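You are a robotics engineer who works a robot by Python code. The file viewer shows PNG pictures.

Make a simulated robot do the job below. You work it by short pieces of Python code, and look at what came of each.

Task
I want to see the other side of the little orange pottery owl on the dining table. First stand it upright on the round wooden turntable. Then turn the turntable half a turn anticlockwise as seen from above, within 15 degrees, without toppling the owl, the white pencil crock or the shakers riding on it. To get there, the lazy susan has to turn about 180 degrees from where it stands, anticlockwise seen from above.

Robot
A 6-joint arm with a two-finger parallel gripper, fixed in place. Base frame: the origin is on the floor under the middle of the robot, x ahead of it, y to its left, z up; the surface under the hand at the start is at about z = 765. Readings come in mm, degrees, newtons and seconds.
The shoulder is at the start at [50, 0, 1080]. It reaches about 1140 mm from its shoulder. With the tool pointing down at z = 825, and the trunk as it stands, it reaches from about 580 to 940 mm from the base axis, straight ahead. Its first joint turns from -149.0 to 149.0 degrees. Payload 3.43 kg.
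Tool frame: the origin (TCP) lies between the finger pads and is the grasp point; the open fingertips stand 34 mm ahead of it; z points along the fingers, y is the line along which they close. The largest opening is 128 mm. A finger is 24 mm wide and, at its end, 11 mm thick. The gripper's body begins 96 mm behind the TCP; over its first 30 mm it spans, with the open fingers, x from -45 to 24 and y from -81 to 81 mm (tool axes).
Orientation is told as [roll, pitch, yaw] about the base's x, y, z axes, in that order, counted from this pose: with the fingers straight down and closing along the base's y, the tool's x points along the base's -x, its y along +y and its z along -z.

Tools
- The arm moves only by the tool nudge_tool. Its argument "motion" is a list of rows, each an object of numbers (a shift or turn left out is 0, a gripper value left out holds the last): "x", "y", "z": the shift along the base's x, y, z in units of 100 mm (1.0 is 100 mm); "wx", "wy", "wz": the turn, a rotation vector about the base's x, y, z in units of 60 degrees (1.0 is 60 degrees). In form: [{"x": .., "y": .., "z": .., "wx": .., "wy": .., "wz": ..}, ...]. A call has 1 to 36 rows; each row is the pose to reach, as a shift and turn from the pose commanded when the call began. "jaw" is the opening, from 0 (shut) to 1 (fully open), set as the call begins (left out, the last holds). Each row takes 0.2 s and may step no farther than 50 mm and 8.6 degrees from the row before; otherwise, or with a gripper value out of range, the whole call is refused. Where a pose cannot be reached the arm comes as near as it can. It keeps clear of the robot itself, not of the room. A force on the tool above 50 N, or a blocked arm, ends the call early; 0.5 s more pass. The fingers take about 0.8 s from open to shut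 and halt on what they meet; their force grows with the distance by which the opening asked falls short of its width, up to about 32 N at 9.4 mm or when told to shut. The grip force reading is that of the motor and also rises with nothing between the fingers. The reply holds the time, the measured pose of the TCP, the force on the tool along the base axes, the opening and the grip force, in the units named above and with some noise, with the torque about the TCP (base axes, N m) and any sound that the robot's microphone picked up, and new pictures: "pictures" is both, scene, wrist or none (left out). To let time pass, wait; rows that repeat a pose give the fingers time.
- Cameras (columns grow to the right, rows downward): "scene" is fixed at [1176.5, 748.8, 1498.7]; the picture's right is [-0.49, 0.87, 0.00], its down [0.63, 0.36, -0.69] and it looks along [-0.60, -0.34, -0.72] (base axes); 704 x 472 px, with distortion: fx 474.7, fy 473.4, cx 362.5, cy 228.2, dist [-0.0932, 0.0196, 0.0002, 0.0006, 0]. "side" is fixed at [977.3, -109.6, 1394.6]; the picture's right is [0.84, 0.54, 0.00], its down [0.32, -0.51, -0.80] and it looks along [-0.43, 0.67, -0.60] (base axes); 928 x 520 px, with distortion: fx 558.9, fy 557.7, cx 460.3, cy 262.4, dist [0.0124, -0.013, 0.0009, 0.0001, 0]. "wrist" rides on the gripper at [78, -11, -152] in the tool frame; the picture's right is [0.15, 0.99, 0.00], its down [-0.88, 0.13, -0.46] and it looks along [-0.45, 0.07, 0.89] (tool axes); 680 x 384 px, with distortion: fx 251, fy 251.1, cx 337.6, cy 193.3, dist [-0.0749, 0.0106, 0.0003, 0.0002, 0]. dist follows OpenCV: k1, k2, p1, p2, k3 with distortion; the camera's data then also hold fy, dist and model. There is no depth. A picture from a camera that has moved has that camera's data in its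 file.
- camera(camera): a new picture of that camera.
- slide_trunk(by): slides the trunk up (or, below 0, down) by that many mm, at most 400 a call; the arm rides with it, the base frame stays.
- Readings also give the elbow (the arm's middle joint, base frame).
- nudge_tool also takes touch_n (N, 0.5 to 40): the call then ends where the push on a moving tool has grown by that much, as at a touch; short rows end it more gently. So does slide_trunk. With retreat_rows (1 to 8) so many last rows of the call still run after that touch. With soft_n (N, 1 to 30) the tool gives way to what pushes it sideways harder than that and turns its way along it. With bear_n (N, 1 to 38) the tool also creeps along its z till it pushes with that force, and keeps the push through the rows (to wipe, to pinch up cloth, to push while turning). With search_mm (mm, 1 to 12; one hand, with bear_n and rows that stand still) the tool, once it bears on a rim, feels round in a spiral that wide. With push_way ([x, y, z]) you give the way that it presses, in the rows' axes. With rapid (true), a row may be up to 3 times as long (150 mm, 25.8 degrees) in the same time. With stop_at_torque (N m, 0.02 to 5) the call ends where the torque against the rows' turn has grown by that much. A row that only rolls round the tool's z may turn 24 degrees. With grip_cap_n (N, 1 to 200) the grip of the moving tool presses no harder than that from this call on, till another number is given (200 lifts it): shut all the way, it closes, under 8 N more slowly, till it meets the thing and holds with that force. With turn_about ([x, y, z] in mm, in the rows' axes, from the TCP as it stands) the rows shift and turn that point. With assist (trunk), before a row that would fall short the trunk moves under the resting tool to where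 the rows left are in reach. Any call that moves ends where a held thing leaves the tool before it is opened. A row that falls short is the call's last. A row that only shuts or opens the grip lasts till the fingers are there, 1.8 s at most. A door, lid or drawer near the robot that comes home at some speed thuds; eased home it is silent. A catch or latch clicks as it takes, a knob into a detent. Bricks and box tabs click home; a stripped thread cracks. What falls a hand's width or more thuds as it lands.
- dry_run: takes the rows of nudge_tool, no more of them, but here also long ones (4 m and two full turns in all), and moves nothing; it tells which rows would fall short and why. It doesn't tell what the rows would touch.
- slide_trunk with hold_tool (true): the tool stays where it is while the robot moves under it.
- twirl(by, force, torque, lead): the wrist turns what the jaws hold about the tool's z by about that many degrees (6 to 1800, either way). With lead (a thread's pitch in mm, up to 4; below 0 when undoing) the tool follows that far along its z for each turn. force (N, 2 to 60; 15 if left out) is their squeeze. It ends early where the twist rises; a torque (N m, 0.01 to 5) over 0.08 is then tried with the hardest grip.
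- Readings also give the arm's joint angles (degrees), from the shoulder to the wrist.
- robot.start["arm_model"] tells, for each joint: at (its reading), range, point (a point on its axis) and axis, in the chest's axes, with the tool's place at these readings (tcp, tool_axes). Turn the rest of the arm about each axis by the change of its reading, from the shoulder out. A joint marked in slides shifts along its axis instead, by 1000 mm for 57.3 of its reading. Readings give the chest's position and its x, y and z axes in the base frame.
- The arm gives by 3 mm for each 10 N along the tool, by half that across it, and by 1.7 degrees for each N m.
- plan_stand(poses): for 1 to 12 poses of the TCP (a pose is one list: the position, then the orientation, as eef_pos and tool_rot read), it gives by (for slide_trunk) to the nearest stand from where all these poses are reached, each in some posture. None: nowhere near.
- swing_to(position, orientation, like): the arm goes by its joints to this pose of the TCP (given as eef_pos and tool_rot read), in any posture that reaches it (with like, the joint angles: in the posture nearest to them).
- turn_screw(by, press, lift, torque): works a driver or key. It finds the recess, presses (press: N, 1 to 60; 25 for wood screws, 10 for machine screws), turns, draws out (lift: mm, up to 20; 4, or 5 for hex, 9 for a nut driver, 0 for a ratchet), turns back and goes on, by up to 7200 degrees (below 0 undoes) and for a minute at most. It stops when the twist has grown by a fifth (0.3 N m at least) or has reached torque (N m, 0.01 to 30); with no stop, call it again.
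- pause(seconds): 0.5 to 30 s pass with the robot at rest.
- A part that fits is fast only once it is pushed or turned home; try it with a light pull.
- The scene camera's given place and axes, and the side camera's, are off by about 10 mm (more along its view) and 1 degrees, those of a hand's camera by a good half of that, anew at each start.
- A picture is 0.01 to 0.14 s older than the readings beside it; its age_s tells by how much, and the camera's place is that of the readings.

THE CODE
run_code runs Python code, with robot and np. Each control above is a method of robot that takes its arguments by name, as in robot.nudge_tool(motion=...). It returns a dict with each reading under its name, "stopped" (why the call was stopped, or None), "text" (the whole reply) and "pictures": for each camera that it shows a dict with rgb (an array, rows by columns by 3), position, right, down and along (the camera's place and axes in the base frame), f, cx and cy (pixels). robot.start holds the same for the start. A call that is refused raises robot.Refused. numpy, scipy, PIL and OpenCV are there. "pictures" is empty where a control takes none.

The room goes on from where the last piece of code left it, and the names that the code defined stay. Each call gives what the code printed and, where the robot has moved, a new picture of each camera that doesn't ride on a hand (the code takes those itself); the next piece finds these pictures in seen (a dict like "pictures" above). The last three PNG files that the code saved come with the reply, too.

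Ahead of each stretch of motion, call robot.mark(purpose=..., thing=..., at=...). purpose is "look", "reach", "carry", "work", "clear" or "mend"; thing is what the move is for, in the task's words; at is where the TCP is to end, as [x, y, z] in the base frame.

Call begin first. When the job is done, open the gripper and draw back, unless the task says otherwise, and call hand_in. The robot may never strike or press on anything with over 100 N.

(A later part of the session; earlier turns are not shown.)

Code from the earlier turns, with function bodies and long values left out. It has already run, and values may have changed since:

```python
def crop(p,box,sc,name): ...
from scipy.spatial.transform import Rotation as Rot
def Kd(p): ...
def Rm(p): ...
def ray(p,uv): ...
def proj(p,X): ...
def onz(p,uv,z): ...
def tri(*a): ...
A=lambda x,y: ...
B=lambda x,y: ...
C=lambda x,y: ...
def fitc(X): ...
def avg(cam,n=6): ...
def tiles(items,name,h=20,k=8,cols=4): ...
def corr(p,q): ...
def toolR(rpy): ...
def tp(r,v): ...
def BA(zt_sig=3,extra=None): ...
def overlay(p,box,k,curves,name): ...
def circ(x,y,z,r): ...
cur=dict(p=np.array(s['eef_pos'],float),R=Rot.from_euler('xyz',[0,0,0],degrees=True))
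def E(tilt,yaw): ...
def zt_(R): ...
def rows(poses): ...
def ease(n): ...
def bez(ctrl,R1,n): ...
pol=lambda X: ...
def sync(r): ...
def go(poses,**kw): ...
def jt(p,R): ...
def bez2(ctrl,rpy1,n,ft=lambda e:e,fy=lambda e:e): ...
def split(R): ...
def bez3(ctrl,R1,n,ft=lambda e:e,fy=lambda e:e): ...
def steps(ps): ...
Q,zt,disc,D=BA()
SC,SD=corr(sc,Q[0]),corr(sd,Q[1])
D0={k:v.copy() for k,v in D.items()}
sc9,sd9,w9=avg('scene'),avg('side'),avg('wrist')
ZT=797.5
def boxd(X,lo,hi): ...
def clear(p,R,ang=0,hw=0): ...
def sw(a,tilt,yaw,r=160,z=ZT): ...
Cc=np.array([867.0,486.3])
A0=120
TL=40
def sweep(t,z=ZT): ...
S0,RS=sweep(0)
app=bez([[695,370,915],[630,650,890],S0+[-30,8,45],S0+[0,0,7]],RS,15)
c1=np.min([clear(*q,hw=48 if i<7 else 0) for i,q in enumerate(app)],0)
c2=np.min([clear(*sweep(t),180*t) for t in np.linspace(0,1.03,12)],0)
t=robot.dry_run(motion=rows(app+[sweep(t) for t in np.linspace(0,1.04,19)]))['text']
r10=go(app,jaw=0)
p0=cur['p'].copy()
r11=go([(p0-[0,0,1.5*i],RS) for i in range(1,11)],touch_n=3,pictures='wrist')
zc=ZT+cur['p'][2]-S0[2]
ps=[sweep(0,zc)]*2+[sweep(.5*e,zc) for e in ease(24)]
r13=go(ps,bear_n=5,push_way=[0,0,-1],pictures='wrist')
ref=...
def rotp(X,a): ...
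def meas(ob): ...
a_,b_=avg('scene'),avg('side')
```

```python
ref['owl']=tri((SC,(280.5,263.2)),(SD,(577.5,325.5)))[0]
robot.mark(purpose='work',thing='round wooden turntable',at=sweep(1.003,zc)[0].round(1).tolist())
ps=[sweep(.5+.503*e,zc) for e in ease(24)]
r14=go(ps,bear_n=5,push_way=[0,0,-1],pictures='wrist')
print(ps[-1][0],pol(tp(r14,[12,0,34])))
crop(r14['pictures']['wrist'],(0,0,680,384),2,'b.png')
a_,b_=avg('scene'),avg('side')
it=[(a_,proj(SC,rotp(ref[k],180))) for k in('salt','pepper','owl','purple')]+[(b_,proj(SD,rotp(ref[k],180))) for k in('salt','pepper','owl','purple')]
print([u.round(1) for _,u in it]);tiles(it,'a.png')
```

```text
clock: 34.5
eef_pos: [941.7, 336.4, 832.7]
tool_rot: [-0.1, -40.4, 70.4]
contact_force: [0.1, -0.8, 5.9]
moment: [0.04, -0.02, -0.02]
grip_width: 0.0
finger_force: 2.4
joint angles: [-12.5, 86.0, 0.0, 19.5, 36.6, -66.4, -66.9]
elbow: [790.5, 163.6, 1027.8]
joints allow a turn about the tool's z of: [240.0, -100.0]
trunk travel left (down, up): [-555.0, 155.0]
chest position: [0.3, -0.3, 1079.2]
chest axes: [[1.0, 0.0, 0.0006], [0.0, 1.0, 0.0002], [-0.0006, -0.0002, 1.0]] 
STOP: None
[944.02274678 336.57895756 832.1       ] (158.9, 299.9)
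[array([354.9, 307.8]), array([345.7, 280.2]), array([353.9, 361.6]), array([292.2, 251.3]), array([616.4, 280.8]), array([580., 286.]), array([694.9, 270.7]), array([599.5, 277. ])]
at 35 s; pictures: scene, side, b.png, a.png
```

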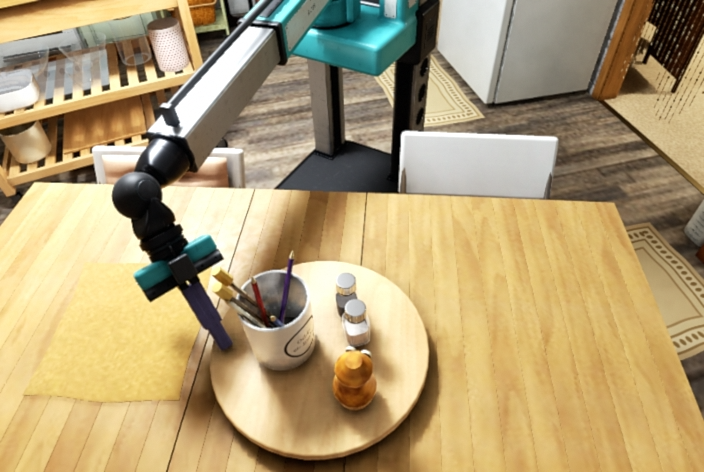

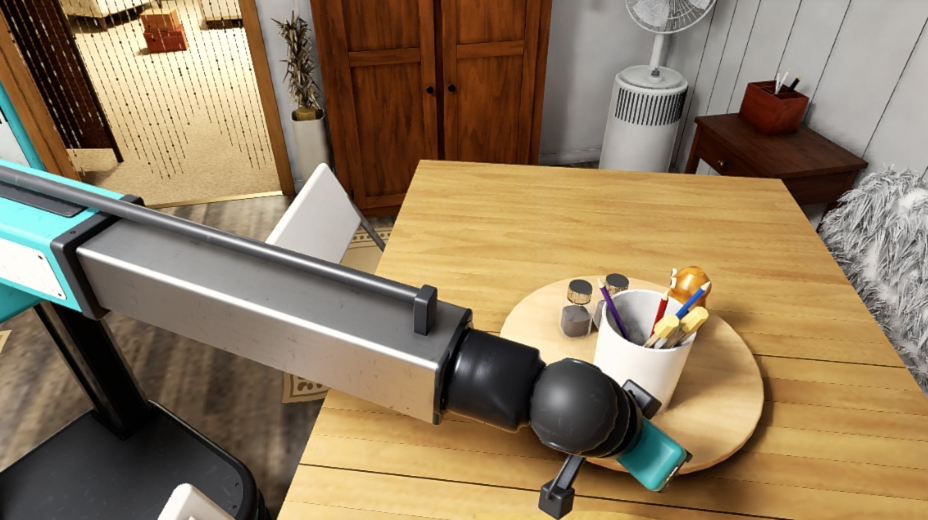

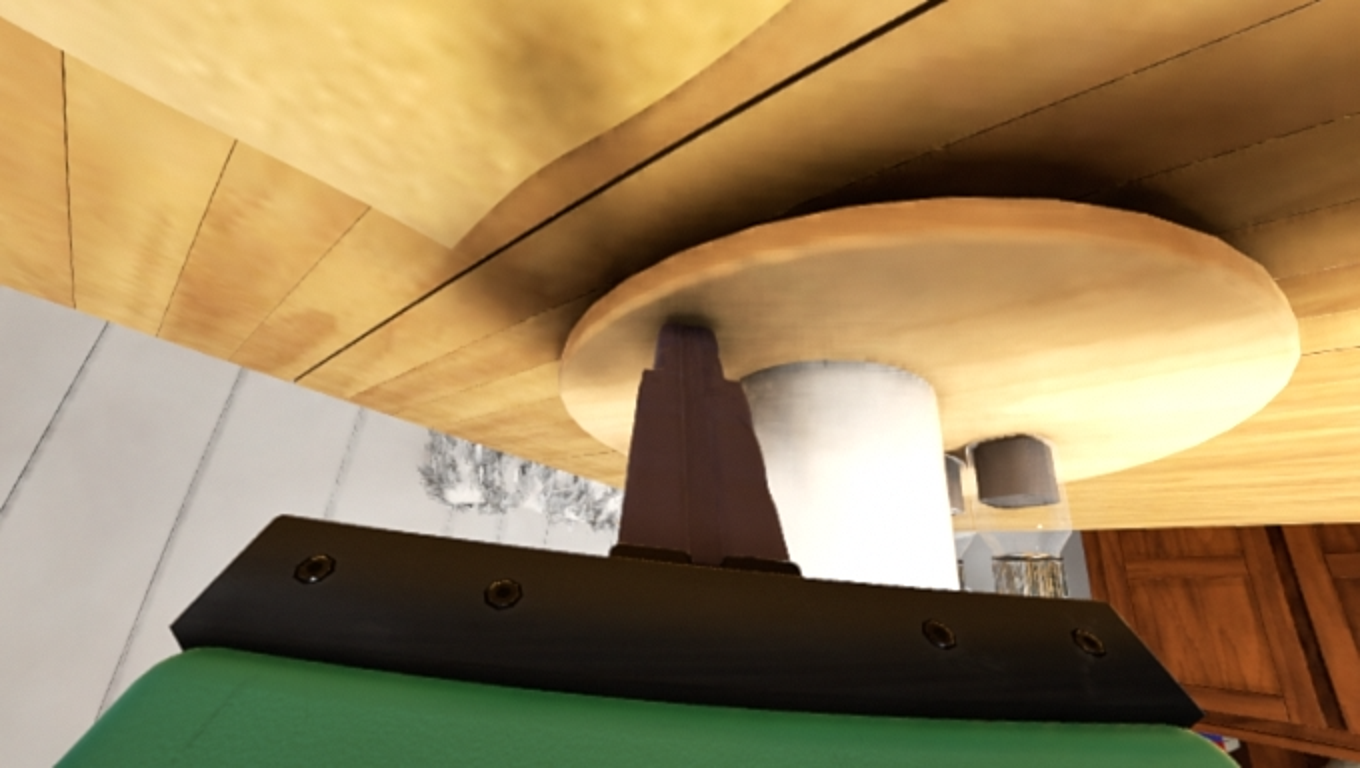

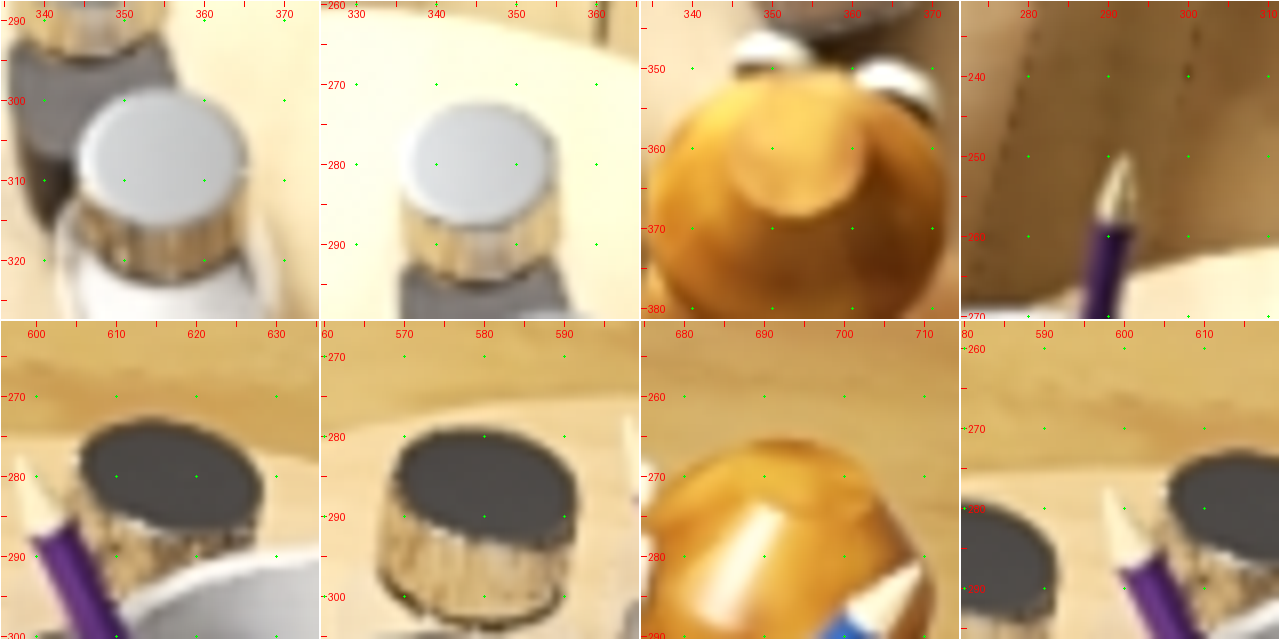

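```python
q=cur['p'].copy();Re=cur['R'];bk=np.array([-np.cos(np.radians(65)),-np.sin(np.radians(65)),0])
m=q+30*bk+[0,0,42];fin=q+140*bk+[0,0,160]
print(clear(m,Re,180,64),clear(fin,Re,180,64))
assert min(clear(m,Re,180,64))>15
robot.mark(purpose='clear',thing='round wooden turntable',at=fin.round(1).tolist())
r15=go([(q+[0,0,1.5],Re),(q+[0,0,4],Re),(q+[0,0,9],Re),(q+4*bk+[0,0,17],Re),(q+15*bk+[0,0,29],Re),(m,Re)])
r16=go(bez([fin],Re,8),jaw=1)
a_,b_=avg('scene'),avg('side')
it=[(a_,proj(SC,rotp(ref[k],180))) for k in('salt','pepper','owl','purple')]+[(b_,proj(SD,rotp(ref[k],180))) for k in('salt','pepper','owl','purple')]
tiles(it,'a.png')
cv=[circ(*Cc,ZT,180)]+[[rotp(X,180)] for X in ref.values()]
overlay(corr(a_,Q[0]),(190,220,450,472),4,cv,'b.png');overlay(corr(b_,Q[1]),(470,230,790,490),3,cv,'c.png')
```

```text
[18, 80, 110] [135, 218, 260]
clock: 36.2
eef_pos: [930.0, 308.6, 873.9]
tool_rot: [-0.2, -40.3, 70.4]
contact_force: [0.1, -0.7, -1.0]
moment: [0.03, -0.02, 0.01]
grip_width: 0.0
finger_force: 2.7
joint angles: [-10.9, 88.7, 0.0, 18.4, 36.2, -69.6, -66.4]
elbow: [779.1, 143.3, 1063.3]
joints allow a turn about the tool's z of: [230.0, -100.0]
trunk travel left (down, up): [-555.0, 155.0]
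chest position: [0.9, -0.0, 1079.1]
chest axes: [[1.0, 0.0, 0.0], [0.0, 1.0, -0.0001], [0.0, 0.0001, 1.0]] 
STOP: None
clock: 38.3
eef_pos: [883.8, 209.0, 991.0]
tool_rot: [-0.1, -40.1, 70.8]
contact_force: [0.0, -0.4, -0.9]
moment: [0.02, -0.01, -0.02]
grip_width: 127.8
finger_force: 0.0
joint angles: [-4.5, 97.2, 0.0, 15.4, 36.5, -80.6, -66.9]
elbow: [731.4, 55.1, 1167.0]
joints allow a turn about the tool's z of: [240.0, -100.0]
trunk travel left (down, up): [-555.0, 155.0]
chest position: [0.9, -0.1, 1079.1]
chest axes: [[1.0, 0.0, 0.0], [0.0, 1.0, 0.0], [0.0, 0.0, 1.0]] 
STOP: None
at 38 s; pictures: scene, side, a.png, b.png, c.png
```

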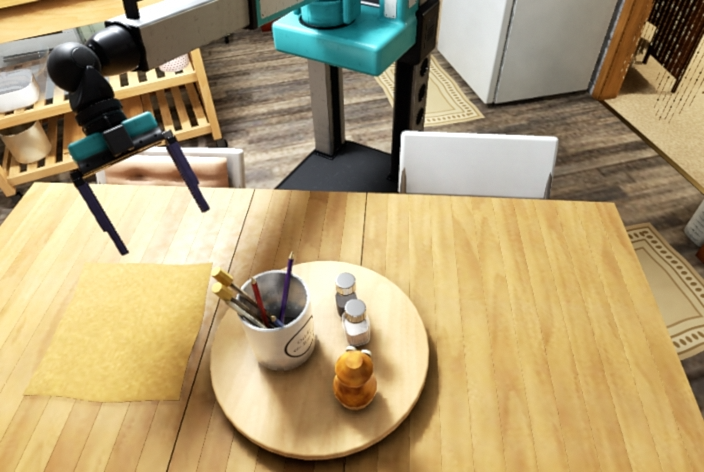

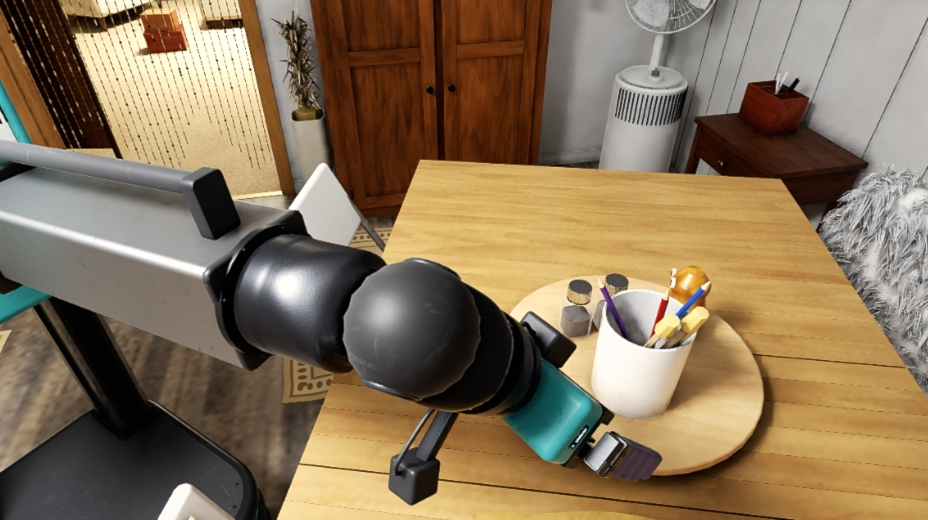

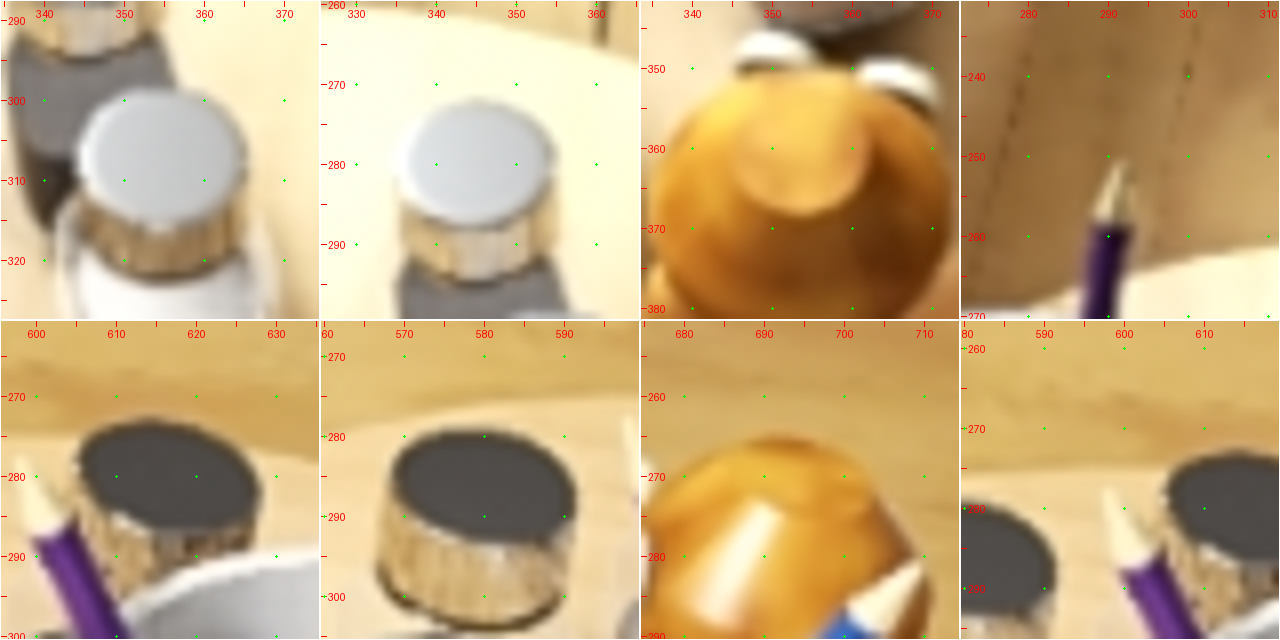

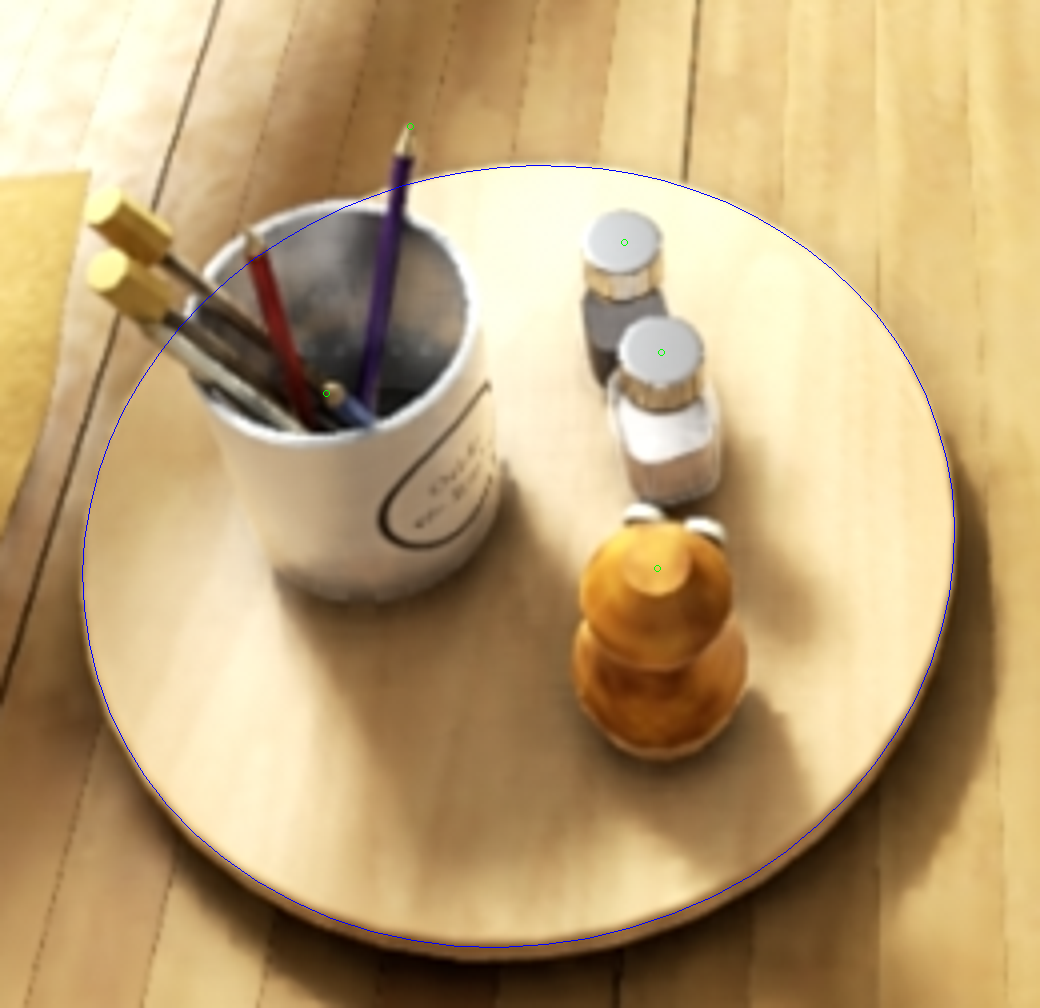

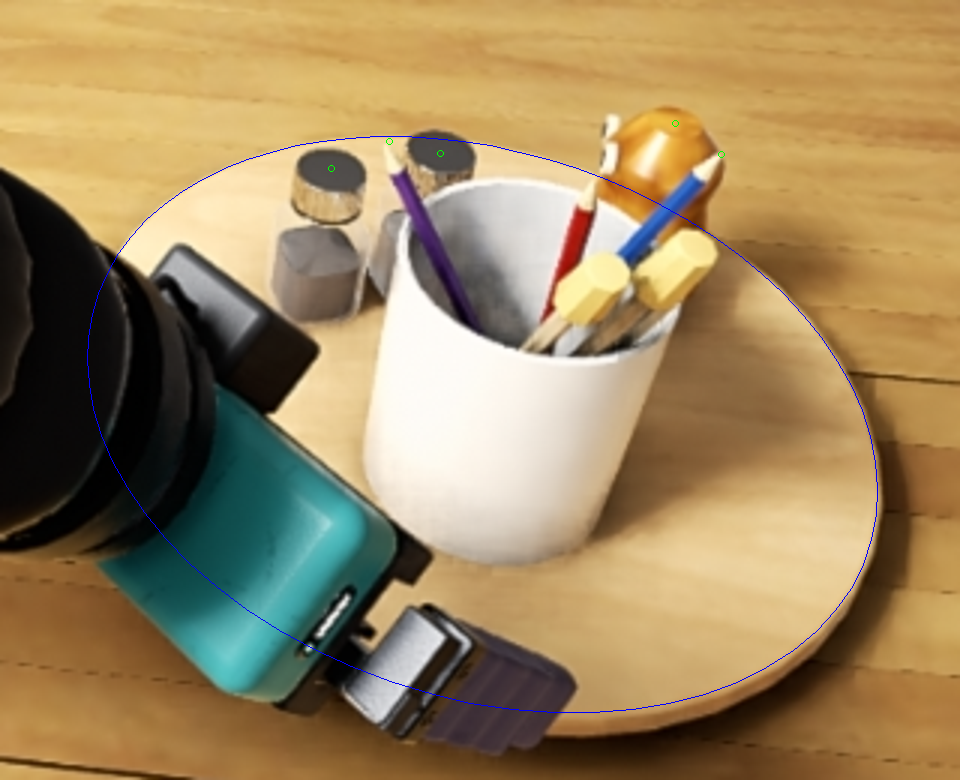

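Request:
hand_in()

```text
Handed in.
```

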